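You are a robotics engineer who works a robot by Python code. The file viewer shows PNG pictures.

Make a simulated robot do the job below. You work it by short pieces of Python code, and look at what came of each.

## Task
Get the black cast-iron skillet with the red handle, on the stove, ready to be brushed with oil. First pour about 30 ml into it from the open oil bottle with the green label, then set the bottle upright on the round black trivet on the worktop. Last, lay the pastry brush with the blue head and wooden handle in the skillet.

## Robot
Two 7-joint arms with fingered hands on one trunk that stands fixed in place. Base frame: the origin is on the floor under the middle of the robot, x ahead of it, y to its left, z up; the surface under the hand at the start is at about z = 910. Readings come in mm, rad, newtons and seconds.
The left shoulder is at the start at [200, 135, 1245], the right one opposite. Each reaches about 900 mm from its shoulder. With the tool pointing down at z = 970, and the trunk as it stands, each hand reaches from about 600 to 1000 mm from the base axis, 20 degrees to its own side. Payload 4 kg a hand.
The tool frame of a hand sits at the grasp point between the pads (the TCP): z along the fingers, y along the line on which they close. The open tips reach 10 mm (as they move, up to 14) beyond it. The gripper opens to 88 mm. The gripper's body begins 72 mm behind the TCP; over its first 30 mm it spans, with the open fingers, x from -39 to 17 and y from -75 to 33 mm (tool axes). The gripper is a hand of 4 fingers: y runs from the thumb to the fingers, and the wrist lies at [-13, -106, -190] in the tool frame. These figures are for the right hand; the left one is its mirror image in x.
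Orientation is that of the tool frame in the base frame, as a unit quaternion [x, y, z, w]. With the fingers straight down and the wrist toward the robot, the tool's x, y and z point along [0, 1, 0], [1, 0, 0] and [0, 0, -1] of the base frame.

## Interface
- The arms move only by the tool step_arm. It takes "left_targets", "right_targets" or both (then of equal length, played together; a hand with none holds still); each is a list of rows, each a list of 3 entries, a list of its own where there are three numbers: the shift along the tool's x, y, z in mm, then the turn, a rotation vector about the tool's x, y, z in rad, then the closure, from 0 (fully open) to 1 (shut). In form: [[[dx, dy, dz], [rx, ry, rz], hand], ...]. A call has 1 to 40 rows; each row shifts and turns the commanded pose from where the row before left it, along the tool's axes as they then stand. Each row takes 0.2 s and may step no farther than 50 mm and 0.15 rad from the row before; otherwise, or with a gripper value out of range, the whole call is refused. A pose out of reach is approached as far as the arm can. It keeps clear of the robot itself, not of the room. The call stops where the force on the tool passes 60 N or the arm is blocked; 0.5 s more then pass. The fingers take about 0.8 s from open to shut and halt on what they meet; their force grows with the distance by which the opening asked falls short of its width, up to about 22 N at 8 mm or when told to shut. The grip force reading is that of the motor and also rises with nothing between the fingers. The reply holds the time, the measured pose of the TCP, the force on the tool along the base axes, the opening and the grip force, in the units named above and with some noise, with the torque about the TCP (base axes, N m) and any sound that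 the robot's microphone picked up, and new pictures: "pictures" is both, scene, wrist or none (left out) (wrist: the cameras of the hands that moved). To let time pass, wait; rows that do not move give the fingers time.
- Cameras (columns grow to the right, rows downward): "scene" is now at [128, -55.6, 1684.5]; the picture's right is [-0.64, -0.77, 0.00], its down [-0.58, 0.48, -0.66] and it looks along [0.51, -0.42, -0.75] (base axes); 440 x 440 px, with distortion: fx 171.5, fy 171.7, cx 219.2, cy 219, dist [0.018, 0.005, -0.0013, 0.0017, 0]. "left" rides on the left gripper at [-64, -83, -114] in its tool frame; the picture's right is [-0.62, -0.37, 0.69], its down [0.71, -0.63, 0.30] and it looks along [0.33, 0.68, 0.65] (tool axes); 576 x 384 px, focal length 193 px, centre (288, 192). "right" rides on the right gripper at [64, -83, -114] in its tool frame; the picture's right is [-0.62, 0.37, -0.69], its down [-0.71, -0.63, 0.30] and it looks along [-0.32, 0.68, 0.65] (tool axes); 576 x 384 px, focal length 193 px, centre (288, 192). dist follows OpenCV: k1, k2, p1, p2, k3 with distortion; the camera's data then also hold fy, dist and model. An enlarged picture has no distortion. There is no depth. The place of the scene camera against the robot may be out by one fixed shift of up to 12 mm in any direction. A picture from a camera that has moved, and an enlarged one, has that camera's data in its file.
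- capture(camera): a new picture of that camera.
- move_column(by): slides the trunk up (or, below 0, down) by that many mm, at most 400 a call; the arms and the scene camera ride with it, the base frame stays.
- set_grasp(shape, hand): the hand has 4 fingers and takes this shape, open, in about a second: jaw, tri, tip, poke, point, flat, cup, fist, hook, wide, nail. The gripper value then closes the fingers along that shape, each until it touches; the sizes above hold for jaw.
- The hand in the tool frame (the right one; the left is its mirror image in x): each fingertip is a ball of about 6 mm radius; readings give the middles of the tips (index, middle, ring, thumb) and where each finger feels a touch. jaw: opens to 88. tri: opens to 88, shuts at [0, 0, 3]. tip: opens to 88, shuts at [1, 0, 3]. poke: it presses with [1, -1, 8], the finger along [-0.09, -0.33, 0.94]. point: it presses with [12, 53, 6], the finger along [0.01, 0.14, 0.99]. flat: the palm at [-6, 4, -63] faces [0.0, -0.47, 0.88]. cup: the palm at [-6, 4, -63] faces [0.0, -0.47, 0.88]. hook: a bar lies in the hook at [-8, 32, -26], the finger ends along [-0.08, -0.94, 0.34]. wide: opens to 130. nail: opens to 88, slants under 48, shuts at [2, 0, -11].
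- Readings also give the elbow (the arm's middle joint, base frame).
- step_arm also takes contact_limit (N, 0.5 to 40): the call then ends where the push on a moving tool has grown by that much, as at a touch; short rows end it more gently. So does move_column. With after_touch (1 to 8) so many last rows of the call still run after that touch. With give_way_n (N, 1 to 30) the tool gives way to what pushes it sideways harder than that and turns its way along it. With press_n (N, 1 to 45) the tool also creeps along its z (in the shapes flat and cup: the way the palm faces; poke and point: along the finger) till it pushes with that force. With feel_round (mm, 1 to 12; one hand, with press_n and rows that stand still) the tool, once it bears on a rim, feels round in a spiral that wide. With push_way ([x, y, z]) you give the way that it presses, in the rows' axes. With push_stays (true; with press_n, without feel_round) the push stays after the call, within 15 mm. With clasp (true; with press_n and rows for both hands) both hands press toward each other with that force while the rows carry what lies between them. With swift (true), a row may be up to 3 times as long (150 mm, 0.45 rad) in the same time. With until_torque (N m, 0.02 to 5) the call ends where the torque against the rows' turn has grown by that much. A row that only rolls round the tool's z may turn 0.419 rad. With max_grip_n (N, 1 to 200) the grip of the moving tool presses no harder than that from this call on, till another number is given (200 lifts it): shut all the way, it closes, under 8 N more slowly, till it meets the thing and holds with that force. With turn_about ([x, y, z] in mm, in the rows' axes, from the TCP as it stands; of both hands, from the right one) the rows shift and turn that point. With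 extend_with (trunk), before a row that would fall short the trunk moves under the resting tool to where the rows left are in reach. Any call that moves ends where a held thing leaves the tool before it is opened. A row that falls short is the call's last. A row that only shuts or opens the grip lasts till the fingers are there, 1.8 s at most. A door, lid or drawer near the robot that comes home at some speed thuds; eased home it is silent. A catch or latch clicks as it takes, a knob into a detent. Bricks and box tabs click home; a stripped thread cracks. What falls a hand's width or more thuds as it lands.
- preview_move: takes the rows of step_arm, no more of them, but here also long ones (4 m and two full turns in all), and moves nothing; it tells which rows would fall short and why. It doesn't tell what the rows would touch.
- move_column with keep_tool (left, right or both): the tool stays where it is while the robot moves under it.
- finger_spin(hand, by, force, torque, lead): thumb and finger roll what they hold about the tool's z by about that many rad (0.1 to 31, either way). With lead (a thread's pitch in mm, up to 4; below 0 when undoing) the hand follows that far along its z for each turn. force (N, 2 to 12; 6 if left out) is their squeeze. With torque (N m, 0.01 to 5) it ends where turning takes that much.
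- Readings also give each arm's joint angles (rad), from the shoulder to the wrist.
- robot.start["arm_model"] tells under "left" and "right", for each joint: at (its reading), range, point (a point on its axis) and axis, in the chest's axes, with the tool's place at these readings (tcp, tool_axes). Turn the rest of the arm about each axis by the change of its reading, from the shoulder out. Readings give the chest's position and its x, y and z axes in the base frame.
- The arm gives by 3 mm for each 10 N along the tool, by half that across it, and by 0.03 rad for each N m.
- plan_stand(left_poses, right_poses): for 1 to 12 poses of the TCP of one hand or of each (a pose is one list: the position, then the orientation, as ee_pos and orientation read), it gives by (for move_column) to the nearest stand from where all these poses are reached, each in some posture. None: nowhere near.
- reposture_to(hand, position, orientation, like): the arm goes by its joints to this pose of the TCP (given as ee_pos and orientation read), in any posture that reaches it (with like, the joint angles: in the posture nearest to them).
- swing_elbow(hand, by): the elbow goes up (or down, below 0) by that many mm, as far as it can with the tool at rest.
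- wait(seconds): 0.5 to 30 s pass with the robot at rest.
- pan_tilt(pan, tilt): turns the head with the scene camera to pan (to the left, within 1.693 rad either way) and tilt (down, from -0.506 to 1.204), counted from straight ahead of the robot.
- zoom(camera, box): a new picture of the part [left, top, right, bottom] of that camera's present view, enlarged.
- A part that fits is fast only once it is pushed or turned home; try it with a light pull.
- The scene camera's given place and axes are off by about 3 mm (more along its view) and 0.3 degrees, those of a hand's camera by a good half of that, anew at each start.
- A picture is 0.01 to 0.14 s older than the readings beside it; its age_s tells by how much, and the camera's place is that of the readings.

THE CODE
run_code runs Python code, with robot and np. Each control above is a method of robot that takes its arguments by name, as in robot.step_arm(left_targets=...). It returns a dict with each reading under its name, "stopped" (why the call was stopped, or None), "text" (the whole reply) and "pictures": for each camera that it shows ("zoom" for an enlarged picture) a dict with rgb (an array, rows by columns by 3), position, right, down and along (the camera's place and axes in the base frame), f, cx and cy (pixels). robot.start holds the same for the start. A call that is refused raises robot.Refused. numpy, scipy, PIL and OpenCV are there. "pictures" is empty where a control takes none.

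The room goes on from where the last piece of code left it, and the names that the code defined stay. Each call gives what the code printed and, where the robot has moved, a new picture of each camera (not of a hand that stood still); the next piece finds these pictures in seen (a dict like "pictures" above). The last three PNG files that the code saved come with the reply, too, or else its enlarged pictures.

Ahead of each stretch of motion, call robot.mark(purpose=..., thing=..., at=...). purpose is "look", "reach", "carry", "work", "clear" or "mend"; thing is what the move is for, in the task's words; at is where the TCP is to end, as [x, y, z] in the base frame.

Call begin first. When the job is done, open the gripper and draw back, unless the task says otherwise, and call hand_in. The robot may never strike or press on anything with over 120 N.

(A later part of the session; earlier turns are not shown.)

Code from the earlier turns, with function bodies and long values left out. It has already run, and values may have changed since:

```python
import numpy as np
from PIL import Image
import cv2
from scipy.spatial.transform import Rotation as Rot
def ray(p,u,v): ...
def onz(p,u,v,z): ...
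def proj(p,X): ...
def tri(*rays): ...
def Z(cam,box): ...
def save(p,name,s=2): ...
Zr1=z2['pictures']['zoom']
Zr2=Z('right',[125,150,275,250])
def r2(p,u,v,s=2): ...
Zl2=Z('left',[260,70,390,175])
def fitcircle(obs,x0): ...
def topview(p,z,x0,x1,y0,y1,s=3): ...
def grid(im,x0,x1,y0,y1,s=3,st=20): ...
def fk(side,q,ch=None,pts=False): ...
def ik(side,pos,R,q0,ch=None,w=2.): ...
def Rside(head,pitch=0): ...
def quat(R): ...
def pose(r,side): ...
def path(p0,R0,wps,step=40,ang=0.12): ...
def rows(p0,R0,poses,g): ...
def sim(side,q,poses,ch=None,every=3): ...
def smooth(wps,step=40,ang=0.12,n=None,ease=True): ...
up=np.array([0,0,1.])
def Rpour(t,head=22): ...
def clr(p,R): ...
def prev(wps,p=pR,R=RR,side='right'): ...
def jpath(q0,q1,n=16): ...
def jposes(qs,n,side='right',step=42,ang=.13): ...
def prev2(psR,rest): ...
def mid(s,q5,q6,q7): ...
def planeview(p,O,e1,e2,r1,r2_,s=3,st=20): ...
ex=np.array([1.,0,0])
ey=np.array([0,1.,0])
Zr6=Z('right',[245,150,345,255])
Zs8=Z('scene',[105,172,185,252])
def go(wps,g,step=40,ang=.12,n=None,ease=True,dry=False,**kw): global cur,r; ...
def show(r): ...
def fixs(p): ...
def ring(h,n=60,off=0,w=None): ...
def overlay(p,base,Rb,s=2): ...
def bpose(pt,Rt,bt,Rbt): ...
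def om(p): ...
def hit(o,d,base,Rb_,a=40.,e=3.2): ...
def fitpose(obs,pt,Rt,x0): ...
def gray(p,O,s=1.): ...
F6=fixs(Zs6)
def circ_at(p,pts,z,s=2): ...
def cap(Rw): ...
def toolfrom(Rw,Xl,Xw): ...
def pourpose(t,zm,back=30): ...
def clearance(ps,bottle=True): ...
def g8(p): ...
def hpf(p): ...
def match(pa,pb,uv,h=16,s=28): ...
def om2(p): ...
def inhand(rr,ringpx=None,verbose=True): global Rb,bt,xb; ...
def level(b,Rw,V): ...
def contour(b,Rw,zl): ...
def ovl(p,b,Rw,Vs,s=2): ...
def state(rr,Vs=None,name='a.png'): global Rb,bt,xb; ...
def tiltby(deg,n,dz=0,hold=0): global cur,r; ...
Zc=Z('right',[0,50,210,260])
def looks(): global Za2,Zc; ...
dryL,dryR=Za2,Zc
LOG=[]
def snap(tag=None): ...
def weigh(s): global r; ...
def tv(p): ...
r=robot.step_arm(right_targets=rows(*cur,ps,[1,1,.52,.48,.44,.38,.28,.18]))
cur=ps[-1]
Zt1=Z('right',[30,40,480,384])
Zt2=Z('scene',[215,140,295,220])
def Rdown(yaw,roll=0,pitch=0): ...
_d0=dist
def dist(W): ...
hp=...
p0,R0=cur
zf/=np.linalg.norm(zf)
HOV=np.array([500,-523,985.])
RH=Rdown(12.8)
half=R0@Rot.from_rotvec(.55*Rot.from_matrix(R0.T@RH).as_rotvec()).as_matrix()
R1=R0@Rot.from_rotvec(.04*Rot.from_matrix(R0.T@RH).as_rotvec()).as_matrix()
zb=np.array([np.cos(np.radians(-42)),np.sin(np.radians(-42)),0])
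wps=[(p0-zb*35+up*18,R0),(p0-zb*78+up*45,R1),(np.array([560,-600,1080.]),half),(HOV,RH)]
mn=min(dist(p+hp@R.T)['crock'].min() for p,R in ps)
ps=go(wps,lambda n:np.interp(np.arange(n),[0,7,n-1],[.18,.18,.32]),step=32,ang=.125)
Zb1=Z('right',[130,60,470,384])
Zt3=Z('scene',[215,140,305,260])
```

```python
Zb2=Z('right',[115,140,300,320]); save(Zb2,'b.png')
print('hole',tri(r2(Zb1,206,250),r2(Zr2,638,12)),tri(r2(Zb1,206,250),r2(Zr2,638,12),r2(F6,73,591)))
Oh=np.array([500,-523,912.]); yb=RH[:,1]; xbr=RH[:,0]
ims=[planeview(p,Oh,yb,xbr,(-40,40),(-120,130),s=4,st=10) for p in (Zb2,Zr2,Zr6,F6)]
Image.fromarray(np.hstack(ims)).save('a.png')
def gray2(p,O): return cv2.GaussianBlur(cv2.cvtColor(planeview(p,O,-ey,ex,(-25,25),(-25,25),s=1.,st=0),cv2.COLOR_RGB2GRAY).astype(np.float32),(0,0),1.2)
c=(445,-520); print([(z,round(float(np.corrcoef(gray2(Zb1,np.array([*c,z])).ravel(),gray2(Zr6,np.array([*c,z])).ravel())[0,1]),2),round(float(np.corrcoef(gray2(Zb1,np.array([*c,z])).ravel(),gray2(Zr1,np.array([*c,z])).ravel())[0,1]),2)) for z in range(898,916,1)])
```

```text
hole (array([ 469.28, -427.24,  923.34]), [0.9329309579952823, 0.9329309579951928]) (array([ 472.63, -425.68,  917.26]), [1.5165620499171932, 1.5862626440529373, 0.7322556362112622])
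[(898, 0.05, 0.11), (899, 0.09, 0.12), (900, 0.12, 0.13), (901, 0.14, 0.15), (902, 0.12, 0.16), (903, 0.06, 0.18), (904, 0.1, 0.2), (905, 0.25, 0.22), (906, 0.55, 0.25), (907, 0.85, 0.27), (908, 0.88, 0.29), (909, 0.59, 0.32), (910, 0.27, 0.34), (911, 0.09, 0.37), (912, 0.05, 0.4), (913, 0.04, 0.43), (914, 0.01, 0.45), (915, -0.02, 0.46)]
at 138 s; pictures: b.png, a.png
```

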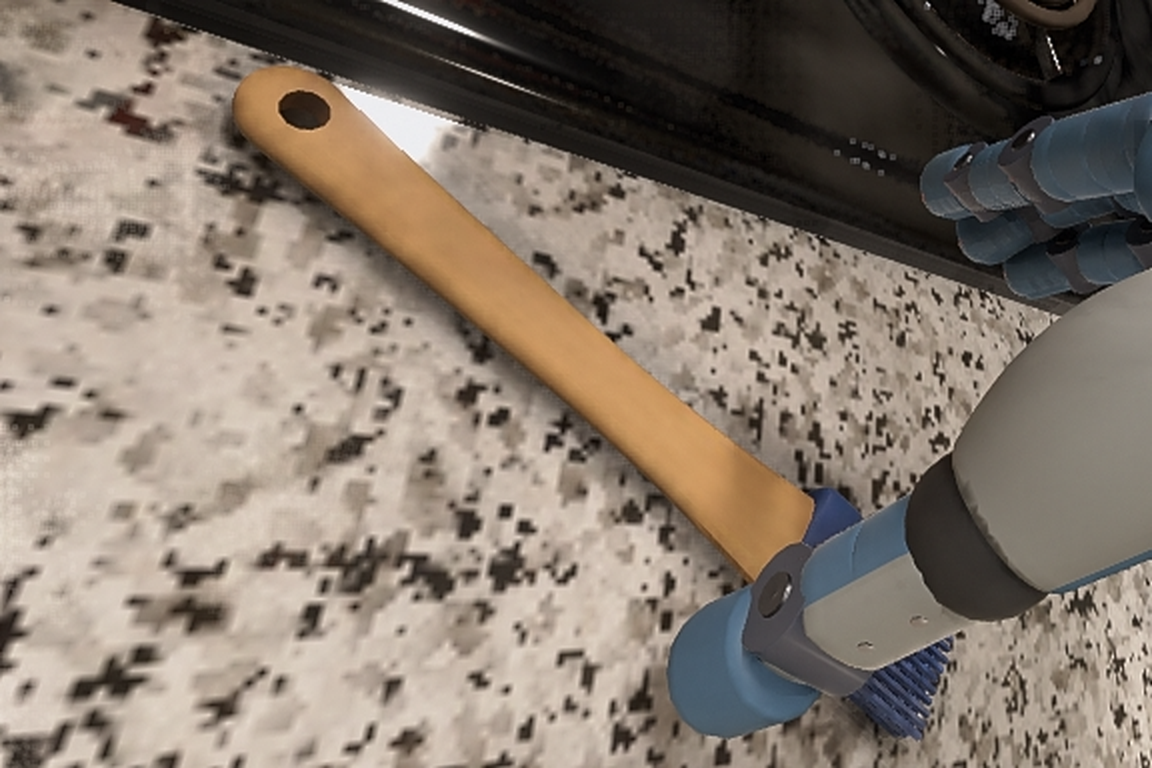

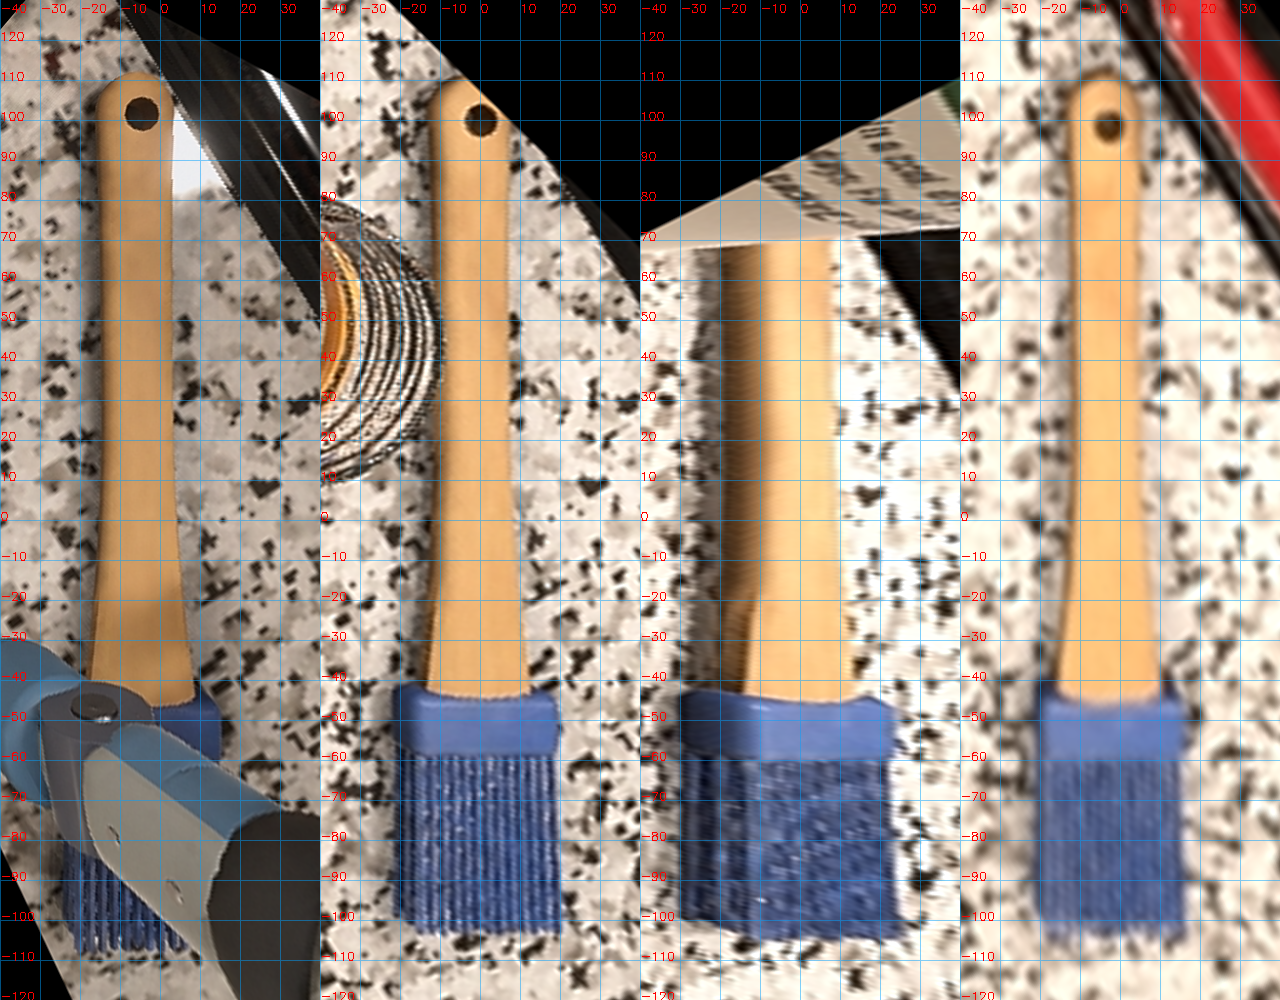

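```python
GP=Oh+yb*(-4.6)+xbr*(-12); print(GP)
T1=np.array([GP[0],GP[1],926.])-xbr*2
robot.mark(purpose='reach',thing='pastry brush with the blue head and wooden handle',at=[float(v) for v in T1-up*20])
r=robot.set_grasp(shape='nail',hand='right'); print(r['right_fingertips'])
ps=go([(T1,RH)],lambda n:np.interp(np.arange(n),[0,n-2],[.1,.62]),n=6)
pt,Rt=pose(r,'right'); tips=pt+np.array(r['right_fingertips'])@Rt.T; print(tips, (tips-GP)@np.stack([xbr,yb,up],1))
Zb3=Z('right',[130,110,400,310]); im=cv2.resize(Zb3['rgb'],None,fx=2,fy=2,interpolation=cv2.INTER_CUBIC)
for u,v in proj(Zb3,np.vstack([tips,GP]))*2: cv2.circle(im,(int(u),int(v)),4,(255,0,0),-1)
Image.fromarray(im).save('a.png')
Image.fromarray(planeview(Zb3,Oh,yb,xbr,(-40,40),(-80,120),s=4,st=10)).save('b.png')
```

```text
[ 498.17 -535.72  912.  ]
[[0.1, 49.1, 2.2], [-8.3, -1.8, -35.1], [-21.1, -6.8, -42.1], [1.0, -50.6, 1.2]]
clock: 140.2
right_ee_pos: [497.4, -538.3, 924.8]
right_orientation: [0.621, 0.784, 0.002, 0.003]
right_ft_force: [-0.2, -0.3, 0.3]
right_wrist_torque: [0.01, 0.0, 0.03]
right_grip_width: 34.5
right_grasp_force: 0.1
right_shape: nail
right_fingertips: [[1.3, 20.8, -11.3], [-8.1, -3.3, -40.5], [-20.9, -6.1, -47.6], [0.3, -23.3, -12.3]]
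right_joint angles: [0.602, 1.246, -0.78, 1.73, -1.377, -1.281, 0.574]
right_elbow: [473.3, -355.0, 1334.2]
right joints allow a turn about the tool's z of: [4.712, -4.712]
chest position: [202.2, -0.8, 1245.1]
[[ 517.27 -532.27  936.24]
 [ 495.75 -546.92  965.29]
 [ 495.9  -560.01  972.4 ]
 [ 474.56 -543.34  936.94]] [[ -0.86  19.39  24.24]
 [-10.38  -4.84  53.29]
 [-23.19  -7.59  60.4 ]
 [ -2.19 -24.71  24.94]]
at 140 s; pictures: scene, right, a.png, b.png
```

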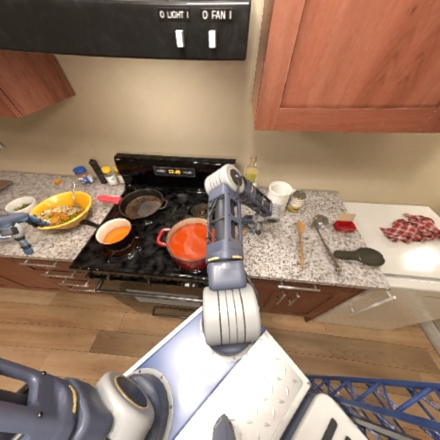

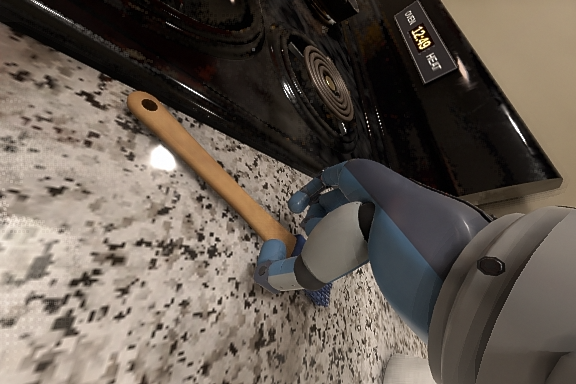

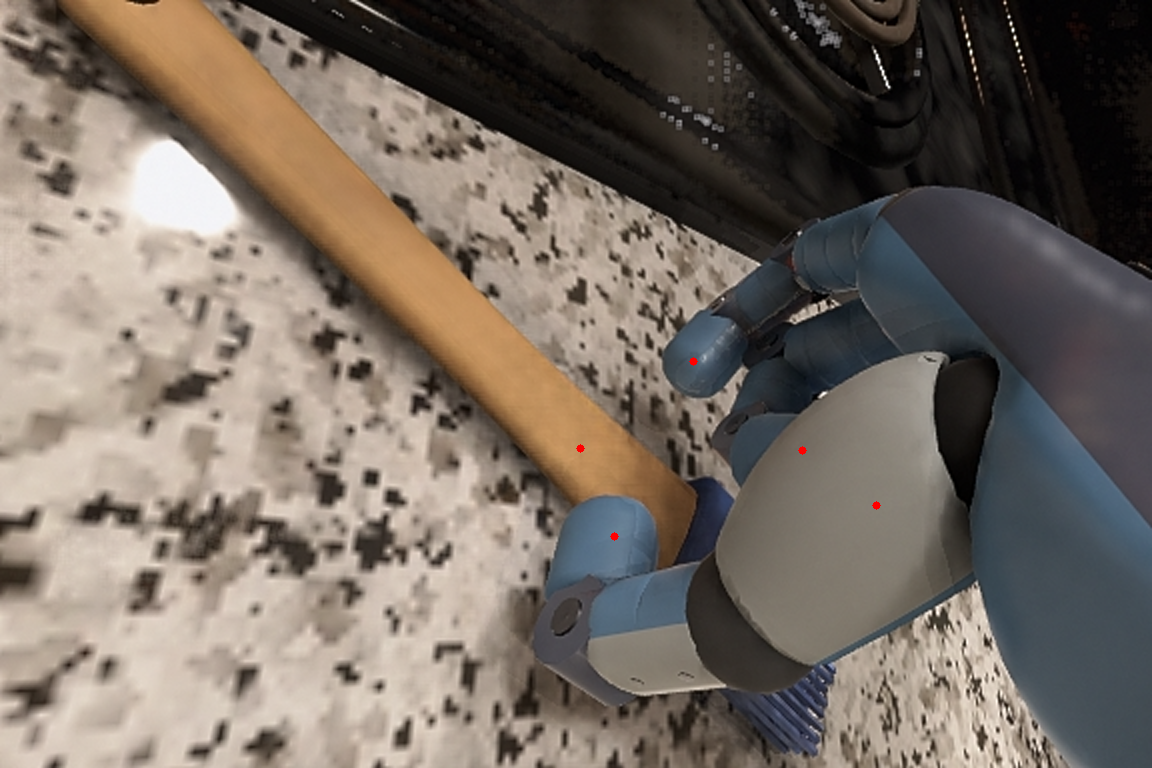

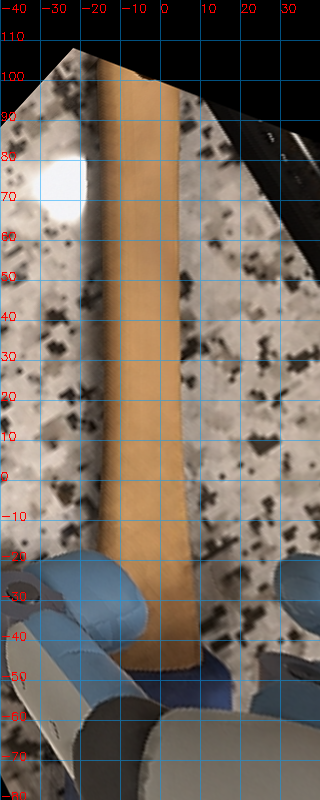

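```python
T2=cur[0]+yb*2.4+xbr*0.5-up*19.5
robot.mark(purpose='reach',thing='pastry brush with the blue head and wooden handle',at=[float(v) for v in T2-up*4])
ps=go([(T2,RH)],.62,n=3,ease=False)
r=robot.step_arm(right_targets=[[[0,0,0],[0,0,0],.62]]*3,press_n=3); show(r)
pt,Rt=pose(r,'right'); tips=pt+np.array(r['right_fingertips'])@Rt.T; print((tips-GP)@np.stack([xbr,yb,up],1))
```

```text
clock: 141.2
right_ee_pos: [500.9, -536.4, 905.4]
right_orientation: [0.621, 0.784, 0.003, 0.003]
right_ft_force: [-0.7, -1.0, 0.3]
right_wrist_torque: [0.01, -0.02, 0.01]
right_grip_width: 33.5
right_grasp_force: 0.1
right_shape: nail
right_fingertips: [[1.3, 21.9, -11.2], [-6.6, -4.2, -39.2], [-21.6, -5.6, -45.7], [0.6, -22.4, -10.7]]
right_joint angles: [0.6, 1.295, -0.773, 1.709, -1.337, -1.281, 0.56]
right_elbow: [477.8, -352.7, 1318.3]
right joints allow a turn about the tool's z of: [4.712, -4.712]
chest position: [201.7, 0.5, 1245.5]
clock: 142.2
right_ee_pos: [500.9, -536.2, 905.0]
right_orientation: [0.621, 0.784, 0.002, 0.004]
right_ft_force: [-1.4, -1.0, 4.3]
right_mean force: [-0.43, -0.24, 2.51]
right_wrist_torque: [-0.02, 0.0, 0.01]
right_grip_width: 33.9
right_grasp_force: 0.1
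right_shape: nail
right_fingertips: [[1.3, 21.9, -11.2], [-6.6, -4.2, -39.2], [-21.6, -5.6, -45.7], [1.0, -23.7, -11.5]]
right_touch: [[4.1, 19.8, -5.4], -, -, [-0.9, -20.8, -5.0]]
right_joint angles: [0.6, 1.295, -0.771, 1.709, -1.335, -1.279, 0.56]
right_elbow: [482.8, -356.8, 1320.7]
right joints allow a turn about the tool's z of: [4.712, -4.712]
chest position: [201.5, 0.6, 1245.6]
[[  0.44  24.35   4.37]
 [ -7.56  -1.92  32.19]
 [-22.54  -3.25  38.73]
 [ -0.21 -21.25   4.3 ]]
at 142 s; pictures: scene, right
```

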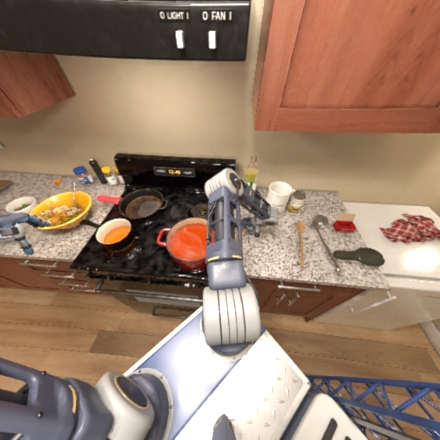

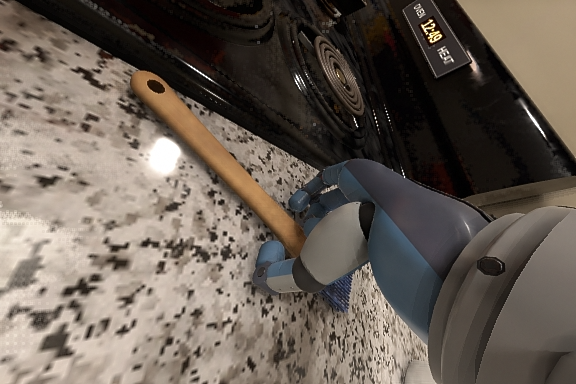

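```python
r=robot.step_arm(right_targets=[[[0,0,0],[0,0,0],1.0]],press_n=3,max_grip_n=7); show(r)
Zb4=Z('right',[110,50,400,330])
cur=(pose(r,'right')[0],RH); pgb,Rgb=pose(r,'right')
assert 10<r['right_grip_width']<28
robot.mark(purpose='carry',thing='pastry brush with the blue head and wooden handle',at=[float(v) for v in cur[0]+up*40])
ps=go([(cur[0]+up*40,RH)],1.0,n=5,ease=False)
Zb5=Z('right',[110,50,400,330])
Image.fromarray(np.hstack([Zb4['rgb'],Zb5['rgb']])).save('a.png')
```

```text
clock: 142.9
right_ee_pos: [500.9, -536.6, 905.1]
right_orientation: [0.621, 0.784, 0.003, 0.003]
right_ft_force: [-0.5, -0.5, 2.2]
right_wrist_torque: [0.02, -0.03, 0.01]
right_grip_width: 24.1
right_grasp_force: 0.0
right_shape: nail
right_fingertips: [[2.0, 15.8, -10.8], [-6.6, -4.2, -39.2], [-21.6, -5.6, -45.7], [1.0, -18.3, -12.1]]
right_touch: [[4.8, 11.9, -5.4], -, -, [1.1, -17.0, -5.5]]
right_joint angles: [0.602, 1.295, -0.771, 1.707, -1.337, -1.281, 0.56]
right_elbow: [477.0, -357.4, 1316.2]
right joints allow a turn about the tool's z of: [4.712, -4.712]
chest position: [201.6, 0.5, 1245.5]
clock: 144.4
right_ee_pos: [499.5, -537.2, 944.1]
right_orientation: [0.621, 0.784, 0.003, 0.003]
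right_ft_force: [-0.2, 0.9, 0.0]
right_wrist_torque: [0.02, -0.04, 0.02]
right_grip_width: 16.4
right_grasp_force: 7.1
right_shape: nail
right_fingertips: [[3.4, 12.8, -9.3], [-6.0, -2.2, -47.5], [-20.5, -5.4, -53.0], [2.0, -16.1, -10.3]]
right_touch: [[-0.8, 9.2, -4.7], -, -, [-1.0, -13.2, -3.9]]
right_joint angles: [0.581, 1.208, -0.808, 1.752, -1.398, -1.295, 0.595]
right_elbow: [475.6, -347.1, 1350.7]
right joints allow a turn about the tool's z of: [4.712, -4.712]
chest position: [201.7, 0.5, 1245.5]
at 144 s; pictures: scene, right, a.png
```

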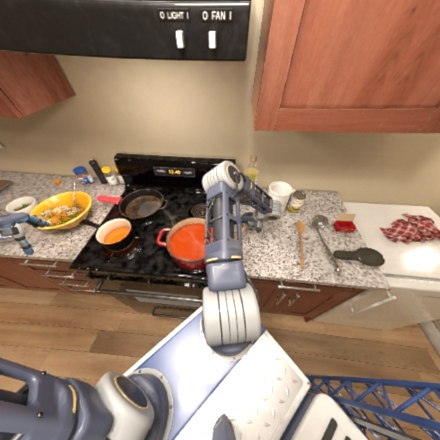

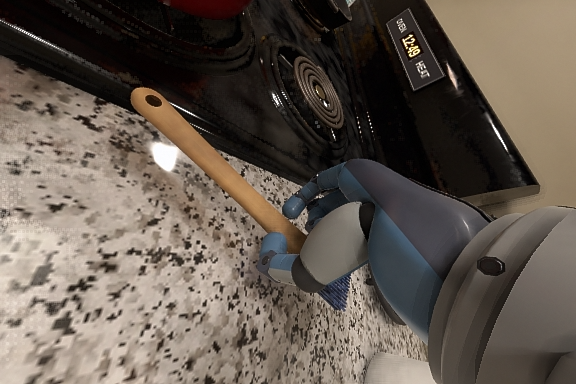

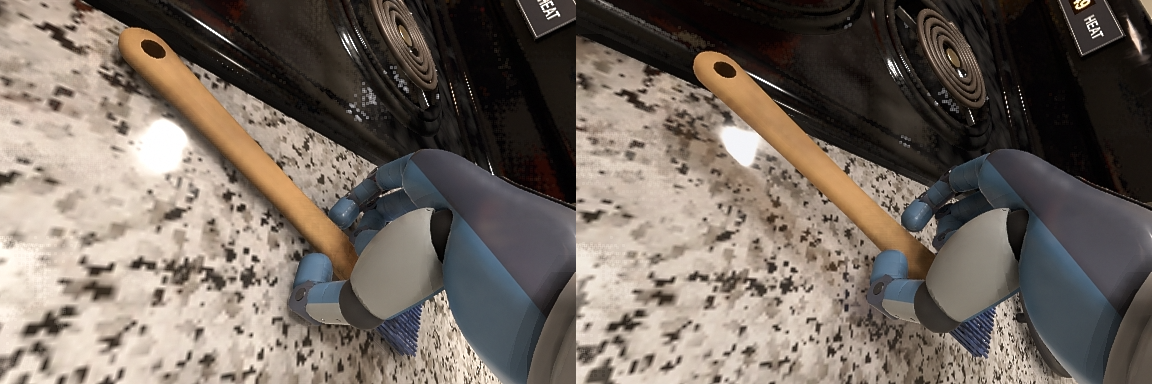

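```python
Zb6=Z('right',[235,180,360,315]); save(Zb6,'a.png')
pt,Rt=pose(r,'right')
def hity(p,uv,y):
    o,d=ray(p,*uv); o=Rt.T@(o-pt); d=Rt.T@d; return o+d*(y-o[1])/d[1]
for y in (-3,-1,1): print(y,'hole',hity(Zb5,(148,69),y))
o,d=ray(Zb4,153,48); o=Rgb.T@(o-pgb); d=Rgb.T@d; print('before',o+d*(-0.5-o[1])/d[1], 'hole z world',tri(ray(Zb4,153,48),r2(Zb1,206,250)))
Zs10=Z('scene',[225,195,285,255]); save(Zs10,'b.png')
w=robot.wait(seconds=1.5); print(w['right_mean force'],w['right_touch'],w['right_grip_width'],w['right_fingertips'])
Zb7=Z('right',[110,50,400,330]); print(match(Zb5,Zb7,(148,69)),match(Zb5,Zb7,(395,335)))
```

```text
-3 hole [114.16  -3.    -3.69]
-1 hole [115.4   -1.    -0.94]
1 hole [116.63   1.     1.81]
before [116.32  -0.5  -12.41] hole z world (array([ 468.19, -428.74,  925.1 ]), [0.1928377556835365, 0.19283775568347084])
[-0.06, 0.22, -0.47] [[-1.4, 9.2, -5.2], None, None, [-1.5, -12.7, -3.9]] 16.4 [[3.4, 12.8, -9.3], [-6.9, -1.8, -49.0], [-21.7, -4.4, -55.2], [2.0, -16.1, -10.3]]
(array([147.64,  69.33]), np.float32(0.98413116)) (array([395.14, 334.9 ]), np.float32(0.919846))
at 146 s; pictures: scene, a.png, b.png
```

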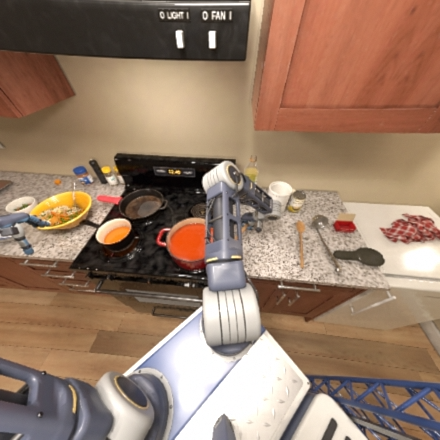

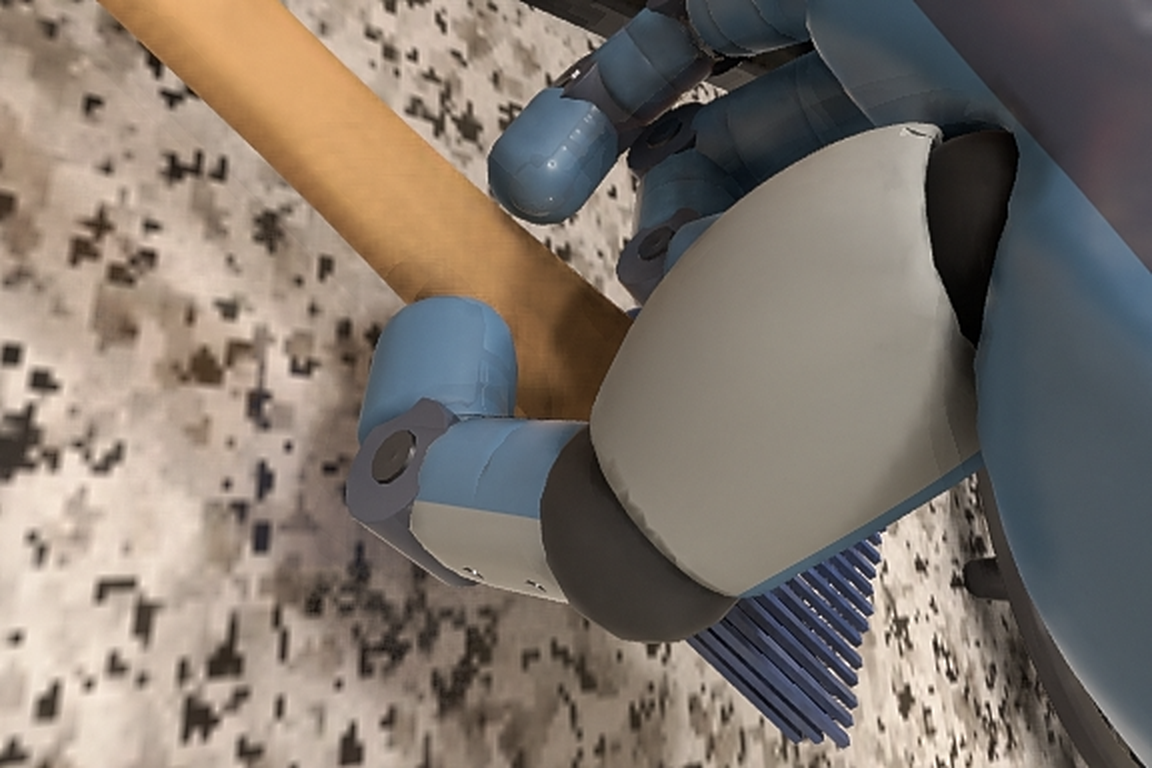

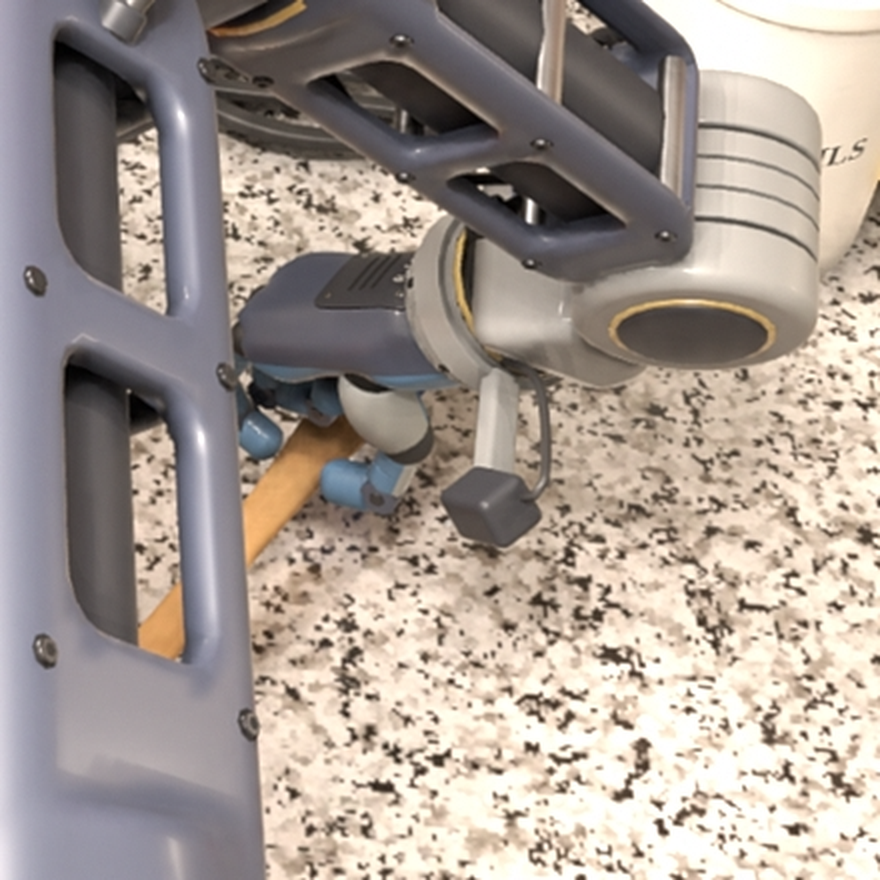

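```python
def yz_line(p,uv):
    o,d=ray(p,*uv); return Rt.T@(o-pt),Rt.T@d
for a_,b_ in (((130,30),(280,0)),((300,200),(430,140)),((405,300),(540,240))):
    A=hity(Zb6,(a_[0]/2,a_[1]/2),-1.8);B_=hity(Zb6,(b_[0]/2,b_[1]/2),-1.8); print(A,B_,(A+B_)/2)
print('bristle corner',[hity(Zb6,(800/2,742/2),y) for y in (-22,-20,-18)])
# skillet from the left camera and others
Lp=LOG[-1][3]
rimL=[(135,650),(165,530),(250,400),(400,270),(520,208),(640,182),(730,215),(775,310),(755,430),(690,550),(610,645)]
obsr=[(Lp,rimL,2),(Zl2,[(362,520),(385,400),(450,290),(530,205),(720,119),(820,160),(856,260),(820,410),(720,545),(400,622)],2),(Zc if False else dryR,[(0,246),(200,262),(330,285),(425,315)],2)]
print('rim',fitcircle(obsr,[993,-172,988,121]))
print('floor',fitcircle([(Lp,[(222,700),(250,590),(330,475),(450,370),(540,325),(620,313),(700,335),(745,390)],2),(Zl2,[(442,520),(470,420),(540,320),(640,245),(740,214),(820,240),(470,620)],2),(dryR,[(0,408),(150,403),(300,415),(420,440),(490,465),(655,690)],2)],[993,-172,950,101]))
print('spouts',tri(r2(Zl2,530,670),r2(fixs(Zs8),300,512)),tri(r2(Zl2,625,137),r2(fixs(Zs8),487,178)))
```

```text
[53.19 -1.8  12.7 ] [ 46.09  -1.8  -13.83] [49.64 -1.8  -0.57]
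[20.67 -1.8  13.11] [ 21.7   -1.8  -16.38] [21.19 -1.8  -1.63]
[-1.12 -1.8  12.46] [  2.63  -1.8  -18.77] [ 0.76 -1.8  -3.15]
bristle corner [array([-80.88, -22.  ,  -9.3 ]), array([-85.63, -20.  ,  -5.88]), array([-90.37, -18.  ,  -2.46])]
rim (array([ 994.14, -173.48,  988.83,  121.13]), np.float64(2.550984472787216))
floor (array([ 996.75, -175.21,  946.51,  104.02]), np.float64(1.0438266950251223))
spouts (array([907.01, -80.57, 985.07]), [1.1749585599583048, 1.1749585599583103]) (array([1378.63, -327.61,  778.56]), [2.711617028635678, 2.7116170286357577])
at 146 s; pictures: none, as the robot has not moved
```

```python
SK=np.array([995.5,-174.5,0]); FLZ=948.
BRt=np.array([[x,y-1.8,-3.2+.04*x+z] for x,ys,zs in ((-90,(-19,19),(-4,5)),(-33,(-19,19),(-5.5,5.5)),(0,(-10,10),(-4,4)),(60,(-9,9),(-4,4)),(118,(-9,9),(-4,4)),(125,(0,),(-4,4))) for y in ys for z in zs])
def Rlay(yaw,roll,pitch):
    R0_=Rdown(yaw); return Rot.from_rotvec(R0_[:,1]*np.radians(pitch)).as_matrix()@Rdown(yaw,roll)
RLy=Rlay(0,13,10); print(RLy)
u_=Rdown(0)[:,0]
W=BRt@RLy.T; mid_=RLy@np.array([-90,-1.8,-6.8])
PL=SK+u_*(-96)-mid_; PL[2]=FLZ+1-W[:,2].min()
Wp=PL+W; print(PL); print(np.c_[np.hypot(*(Wp[:,:2]-SK[:2]).T),Wp[:,2]].round(1)[[0,1,2,3,-6,-5,-4,-3,-2,-1]])
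hp=np.vstack([np.array([[x,y,z] for x in (-32,15) for y,z in ((-45,-10),(-55,-50),(-75,-100),(0,-109),(33,-109),(50,-65),(40,-30),(20,-5))]+[[64,-83,-114]],float),BRt])
cur=(cur[0],RH)
wps=[(np.array([545,-548,1010.]),RH),(np.array([740,-470,1065.]),Rlay(8,5,3)),(np.array([930,-275,1062.]),Rlay(2,12,8)),(PL+up*52,RLy)]
ps=go(wps,1,step=32,dry=True); clearance(ps,False)
print(robot.preview_move(right_targets=rows(*cur,ps+[(PL,RLy),(PL-up*8,RLy)],1))['text'])
q_=sim('right',np.array(r['right_joint angles']),ps+[(PL,RLy)],every=6)
```

```text
[[ 0.    0.97  0.22]
 [ 0.98 -0.04  0.17]
 [ 0.17  0.22 -0.96]]
[ 998.78 -180.79  967.51]
[[ 97.9 957.6]
 [ 96.  949. ]
 [ 99.  966.1]
 [ 97.9 957.4]
 [110.2 988. ]
 [111.4 980.3]
 [109.7 992. ]
 [111.2 984.3]
 [116.5 990.9]
 [117.9 983.3]]
25 every row is in reach
right fingertips at the last pose, as now bent (base frame): [[1005.0, -177.0, 1034.0], [982.0, -193.0, 1066.0], [978.0, -209.0, 1069.0], [976.0, -177.0, 1028.0]]
{'hand/pot': 34, 'hand/skil': 9, 'hand/sauce': 66, 'hand/panel': 69, 'hand/stove': 21}
every row is in reach
right fingertips at the last pose, as now bent (base frame): [[1005.0, -177.0, 974.0], [982.0, -193.0, 1006.0], [979.0, -209.0, 1009.0], [976.0, -177.0, 968.0]]
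0 [ 505. -538.  952.] [ 0.57  1.2  -0.82  1.74 -1.41 -1.28  0.63] err 0.0 0.0 elb [ 476. -342. 1353.] wr [ 404. -574. 1142.]
6 [ 624. -531. 1051.] [ 0.4   1.07 -0.87  1.55 -1.51 -1.24  1.05] err 0.0 0.0 elb [ 489. -290. 1397.] wr [ 519. -568. 1238.]
12 [ 795. -428. 1070.] [ 0.18  1.1  -0.79  1.36 -1.4  -1.02  1.44] err 0.0 0.0 elb [ 522. -220. 1387.] wr [ 670. -467. 1244.]
18 [ 918. -290. 1066.] [-0.02  1.18 -0.73  1.15 -1.33 -0.76  1.74] err 0.0 0.0 elb [ 544. -151. 1357.] wr [ 778. -331. 1227.]
24 [ 999. -181. 1020.] [-0.1   1.43 -0.76  0.72 -1.46 -0.57  2.22] err 0.0 0.0 elb [ 561. -124. 1270.] wr [ 853. -221. 1176.]
25 [ 999. -181.  968.] [-0.07  1.54 -0.74  0.62 -1.42 -0.51  2.19] err 0.0 0.0 elb [ 561. -136. 1230.] wr [ 853. -221. 1124.]
at 146 s; pictures: scene
```

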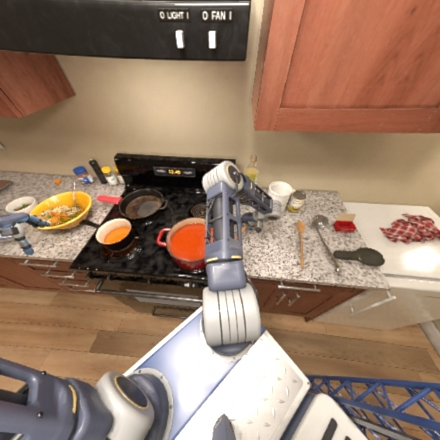

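```python
robot.mark(purpose='carry',thing='pastry brush with the blue head and wooden handle',at=[float(v) for v in PL])
ps=go(wps,1,step=32)
Zp1=Z('right',[60,20,480,384]); Zp2=Z('left',[295,20,425,150]); Zp3=Z('scene',[105,165,185,245])
pt,Rt=pose(r,'right')
def ov2(p,name):
    im=cv2.resize(p['rgb'],None,fx=2,fy=2,interpolation=cv2.INTER_CUBIC); t=np.linspace(0,2*np.pi,80); c=np.stack([np.cos(t),np.sin(t),0*t],1)
    for rad,z in ((121,989),(104,947)):
        for u,v in proj(p,SK+up*z+rad*c)*2:
            if abs(u)<3000 and abs(v)<3000: cv2.circle(im,(int(u),int(v)),2,(0,255,0),-1)
    for u,v in proj(p,pt+BRt@Rt.T)*2: cv2.circle(im,(int(u),int(v)),2,(255,0,0),-1)
    Image.fromarray(im).save(name)
ov2(Zp1,'a.png');ov2(Zp2,'b.png');ov2(fixs(Zp3),'c.png')
```

```text
clock: 151.4
right_ee_pos: [995.7, -177.5, 1019.9]
right_orientation: [0.703, 0.697, 0.141, 0.02]
right_ft_force: [0.7, -0.3, -1.3]
right_wrist_torque: [-0.03, 0.0, 0.01]
right_grip_width: 16.5
right_grasp_force: 7.0
right_shape: nail
right_fingertips: [[3.4, 12.8, -9.3], [-6.9, -1.8, -49.0], [-21.7, -4.4, -55.2], [2.0, -16.1, -10.3]]
right_touch: [[-0.9, 8.9, -5.4], -, -, [-1.5, -13.2, -4.7]]
right_joint angles: [-0.115, 1.398, -0.726, 0.787, -1.414, -0.559, 2.124]
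right_elbow: [560.4, -118.3, 1283.0]
right joints allow a turn about the tool's z of: [0.349, -0.349]
chest position: [201.3, 0.2, 1246.9]
at 151 s; pictures: scene, right, a.png, b.png, c.png
```

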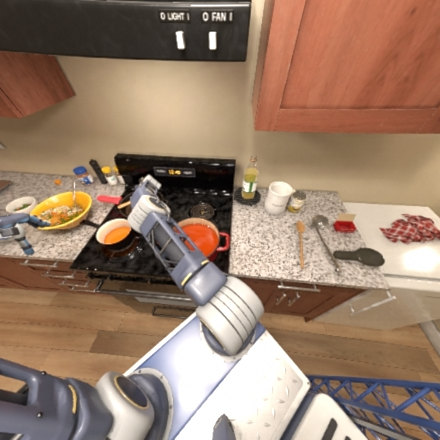

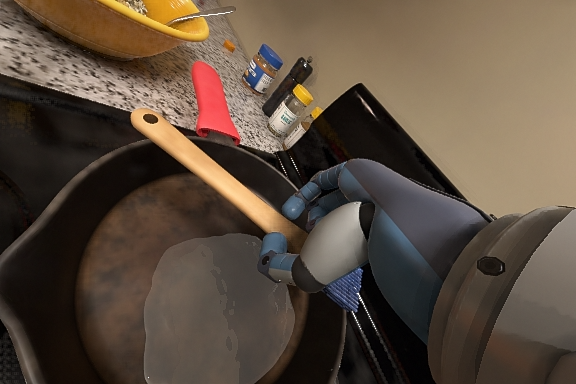

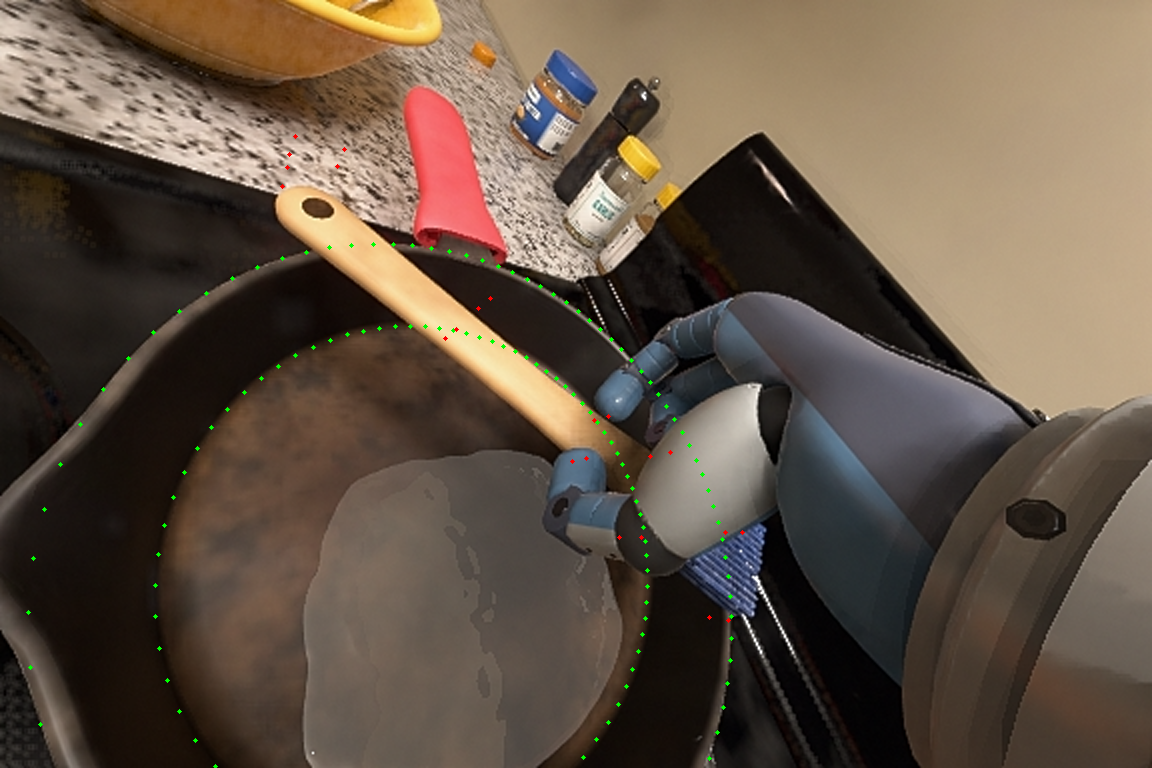

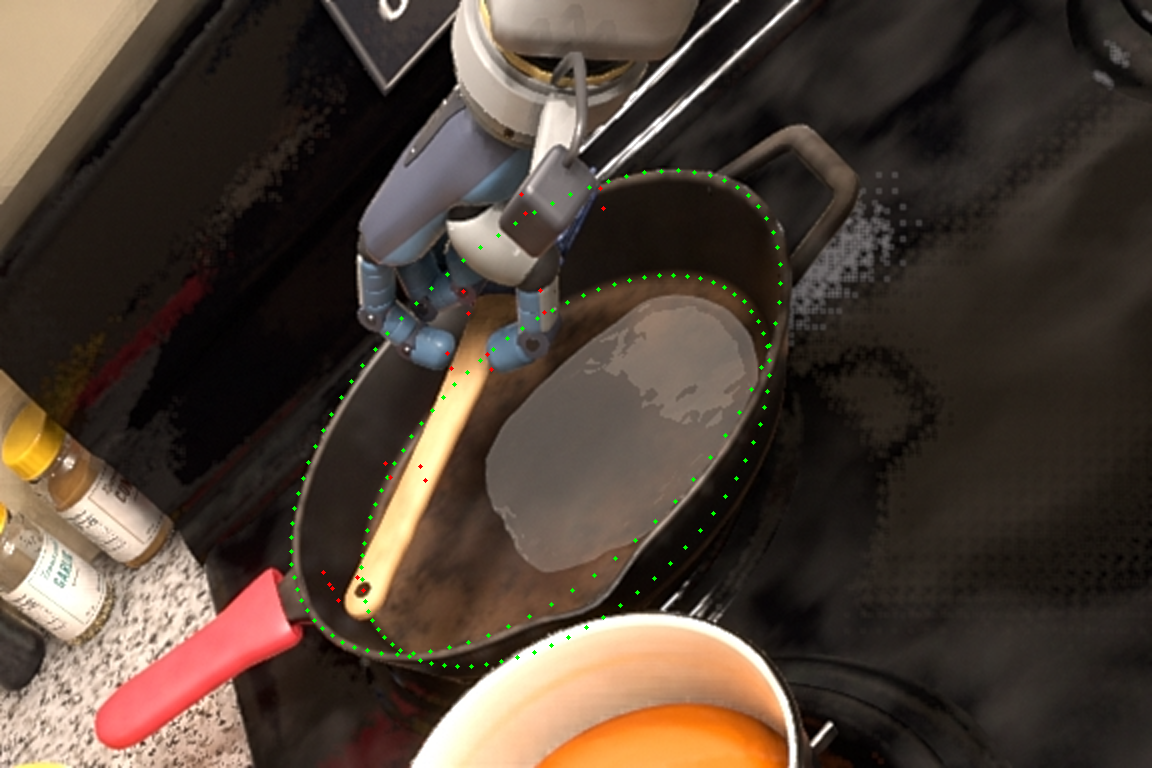

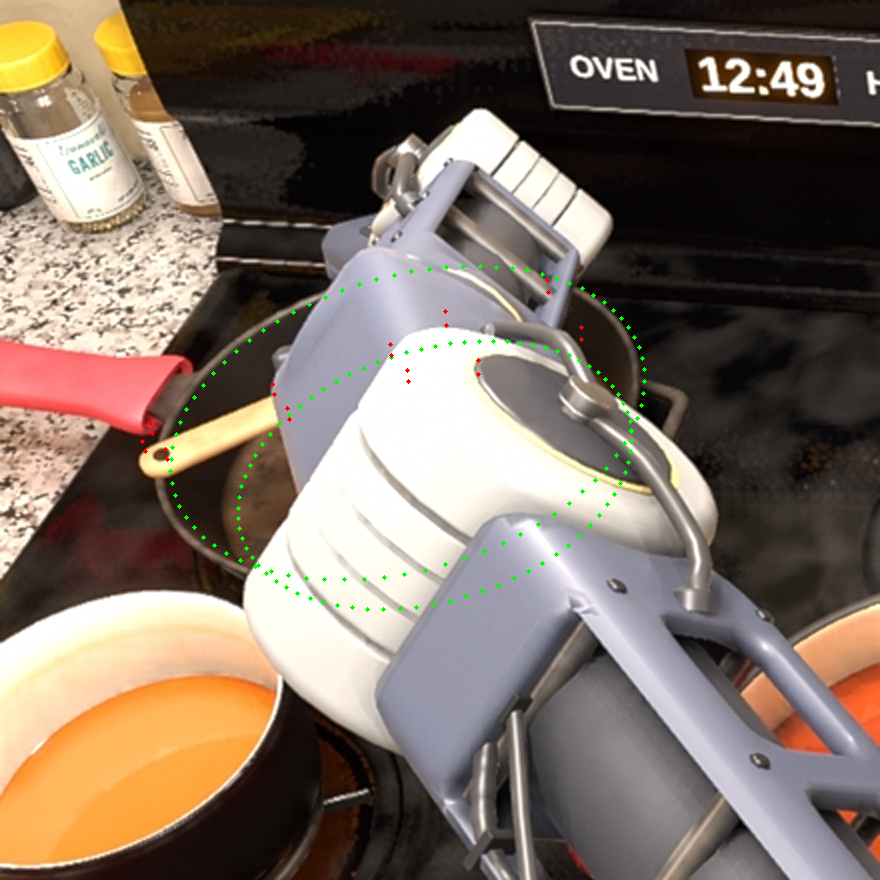

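```python
H,e=tri(r2(Zp1,319,208),r2(Zp2,362,589)); print('hole',H,e,Rt.T@(H-pt))
gpw=pt+Rt@np.array([0,-1.8,-3.5]); ax_=(H-Rt[:,2]*-3.7-gpw); ax_/=np.linalg.norm(ax_); print('axis',ax_)
e_h=gpw+ax_*125; e_b=gpw-ax_*90; print('ends',e_h,e_b,e_h-SK,e_b-SK)
cen=(e_h+e_b)/2; sh=(SK+np.array([ax_[0],ax_[1],0])*8.5-cen); sh[2]=0; print(sh)
P1=cur[0]+sh; P1[2]=cur[0][2]-(pt[2]-966)
ps=smooth([cur,(P1+up*22,RLy)],n=4,ease=False)+[(P1+up*(22-k*22/6),RLy) for k in range(1,7)]
r=robot.step_arm(right_targets=rows(*cur,ps,1.0),contact_limit=3); show(r); cur=ps[-1] if not r['stopped'] else (pose(r,'right')[0],RLy)
Zp1=Z('right',[60,20,480,384]); Zp2=Z('left',[295,20,425,150]); save(Zp1,'a.png'); save(Zp2,'b.png')
```

```text
hole [ 993.95  -64.75 1025.77] [0.5177130478635189, 0.5177130478636038] [112.11  -3.53  12.96]
axis [ 0.01  1.   -0.01]
ends [ 994.95  -53.05 1022.16] [ 991.87 -268.03 1023.36] [  -0.55  121.45 1022.16] [  -3.63  -93.53 1023.36]
[ 2.22 -5.46  0.  ]
clock: 154.4
right_ee_pos: [997.4, -182.0, 966.9]
right_orientation: [0.702, 0.697, 0.142, 0.02]
right_ft_force: [0.2, -2.3, 0.4]
right_wrist_torque: [0.01, 0.02, 0.02]
right_grip_width: 15.5
right_grasp_force: 6.9
right_shape: nail
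right_fingertips: [[2.0, 13.1, -9.6], [-6.9, -1.8, -49.0], [-21.7, -4.4, -55.2], [-0.4, -15.5, -11.0]]
right_touch: [[-1.4, 9.3, -5.1], -, -, [-3.2, -12.1, -5.7]]
right_joint angles: [-0.068, 1.517, -0.702, 0.667, -1.389, -0.515, 2.11]
right_elbow: [561.6, -132.1, 1237.4]
right joints allow a turn about the tool's z of: [0.175, -0.349]
chest position: [201.3, -0.0, 1246.9]
at 154 s; pictures: scene, right, a.png, b.png
```

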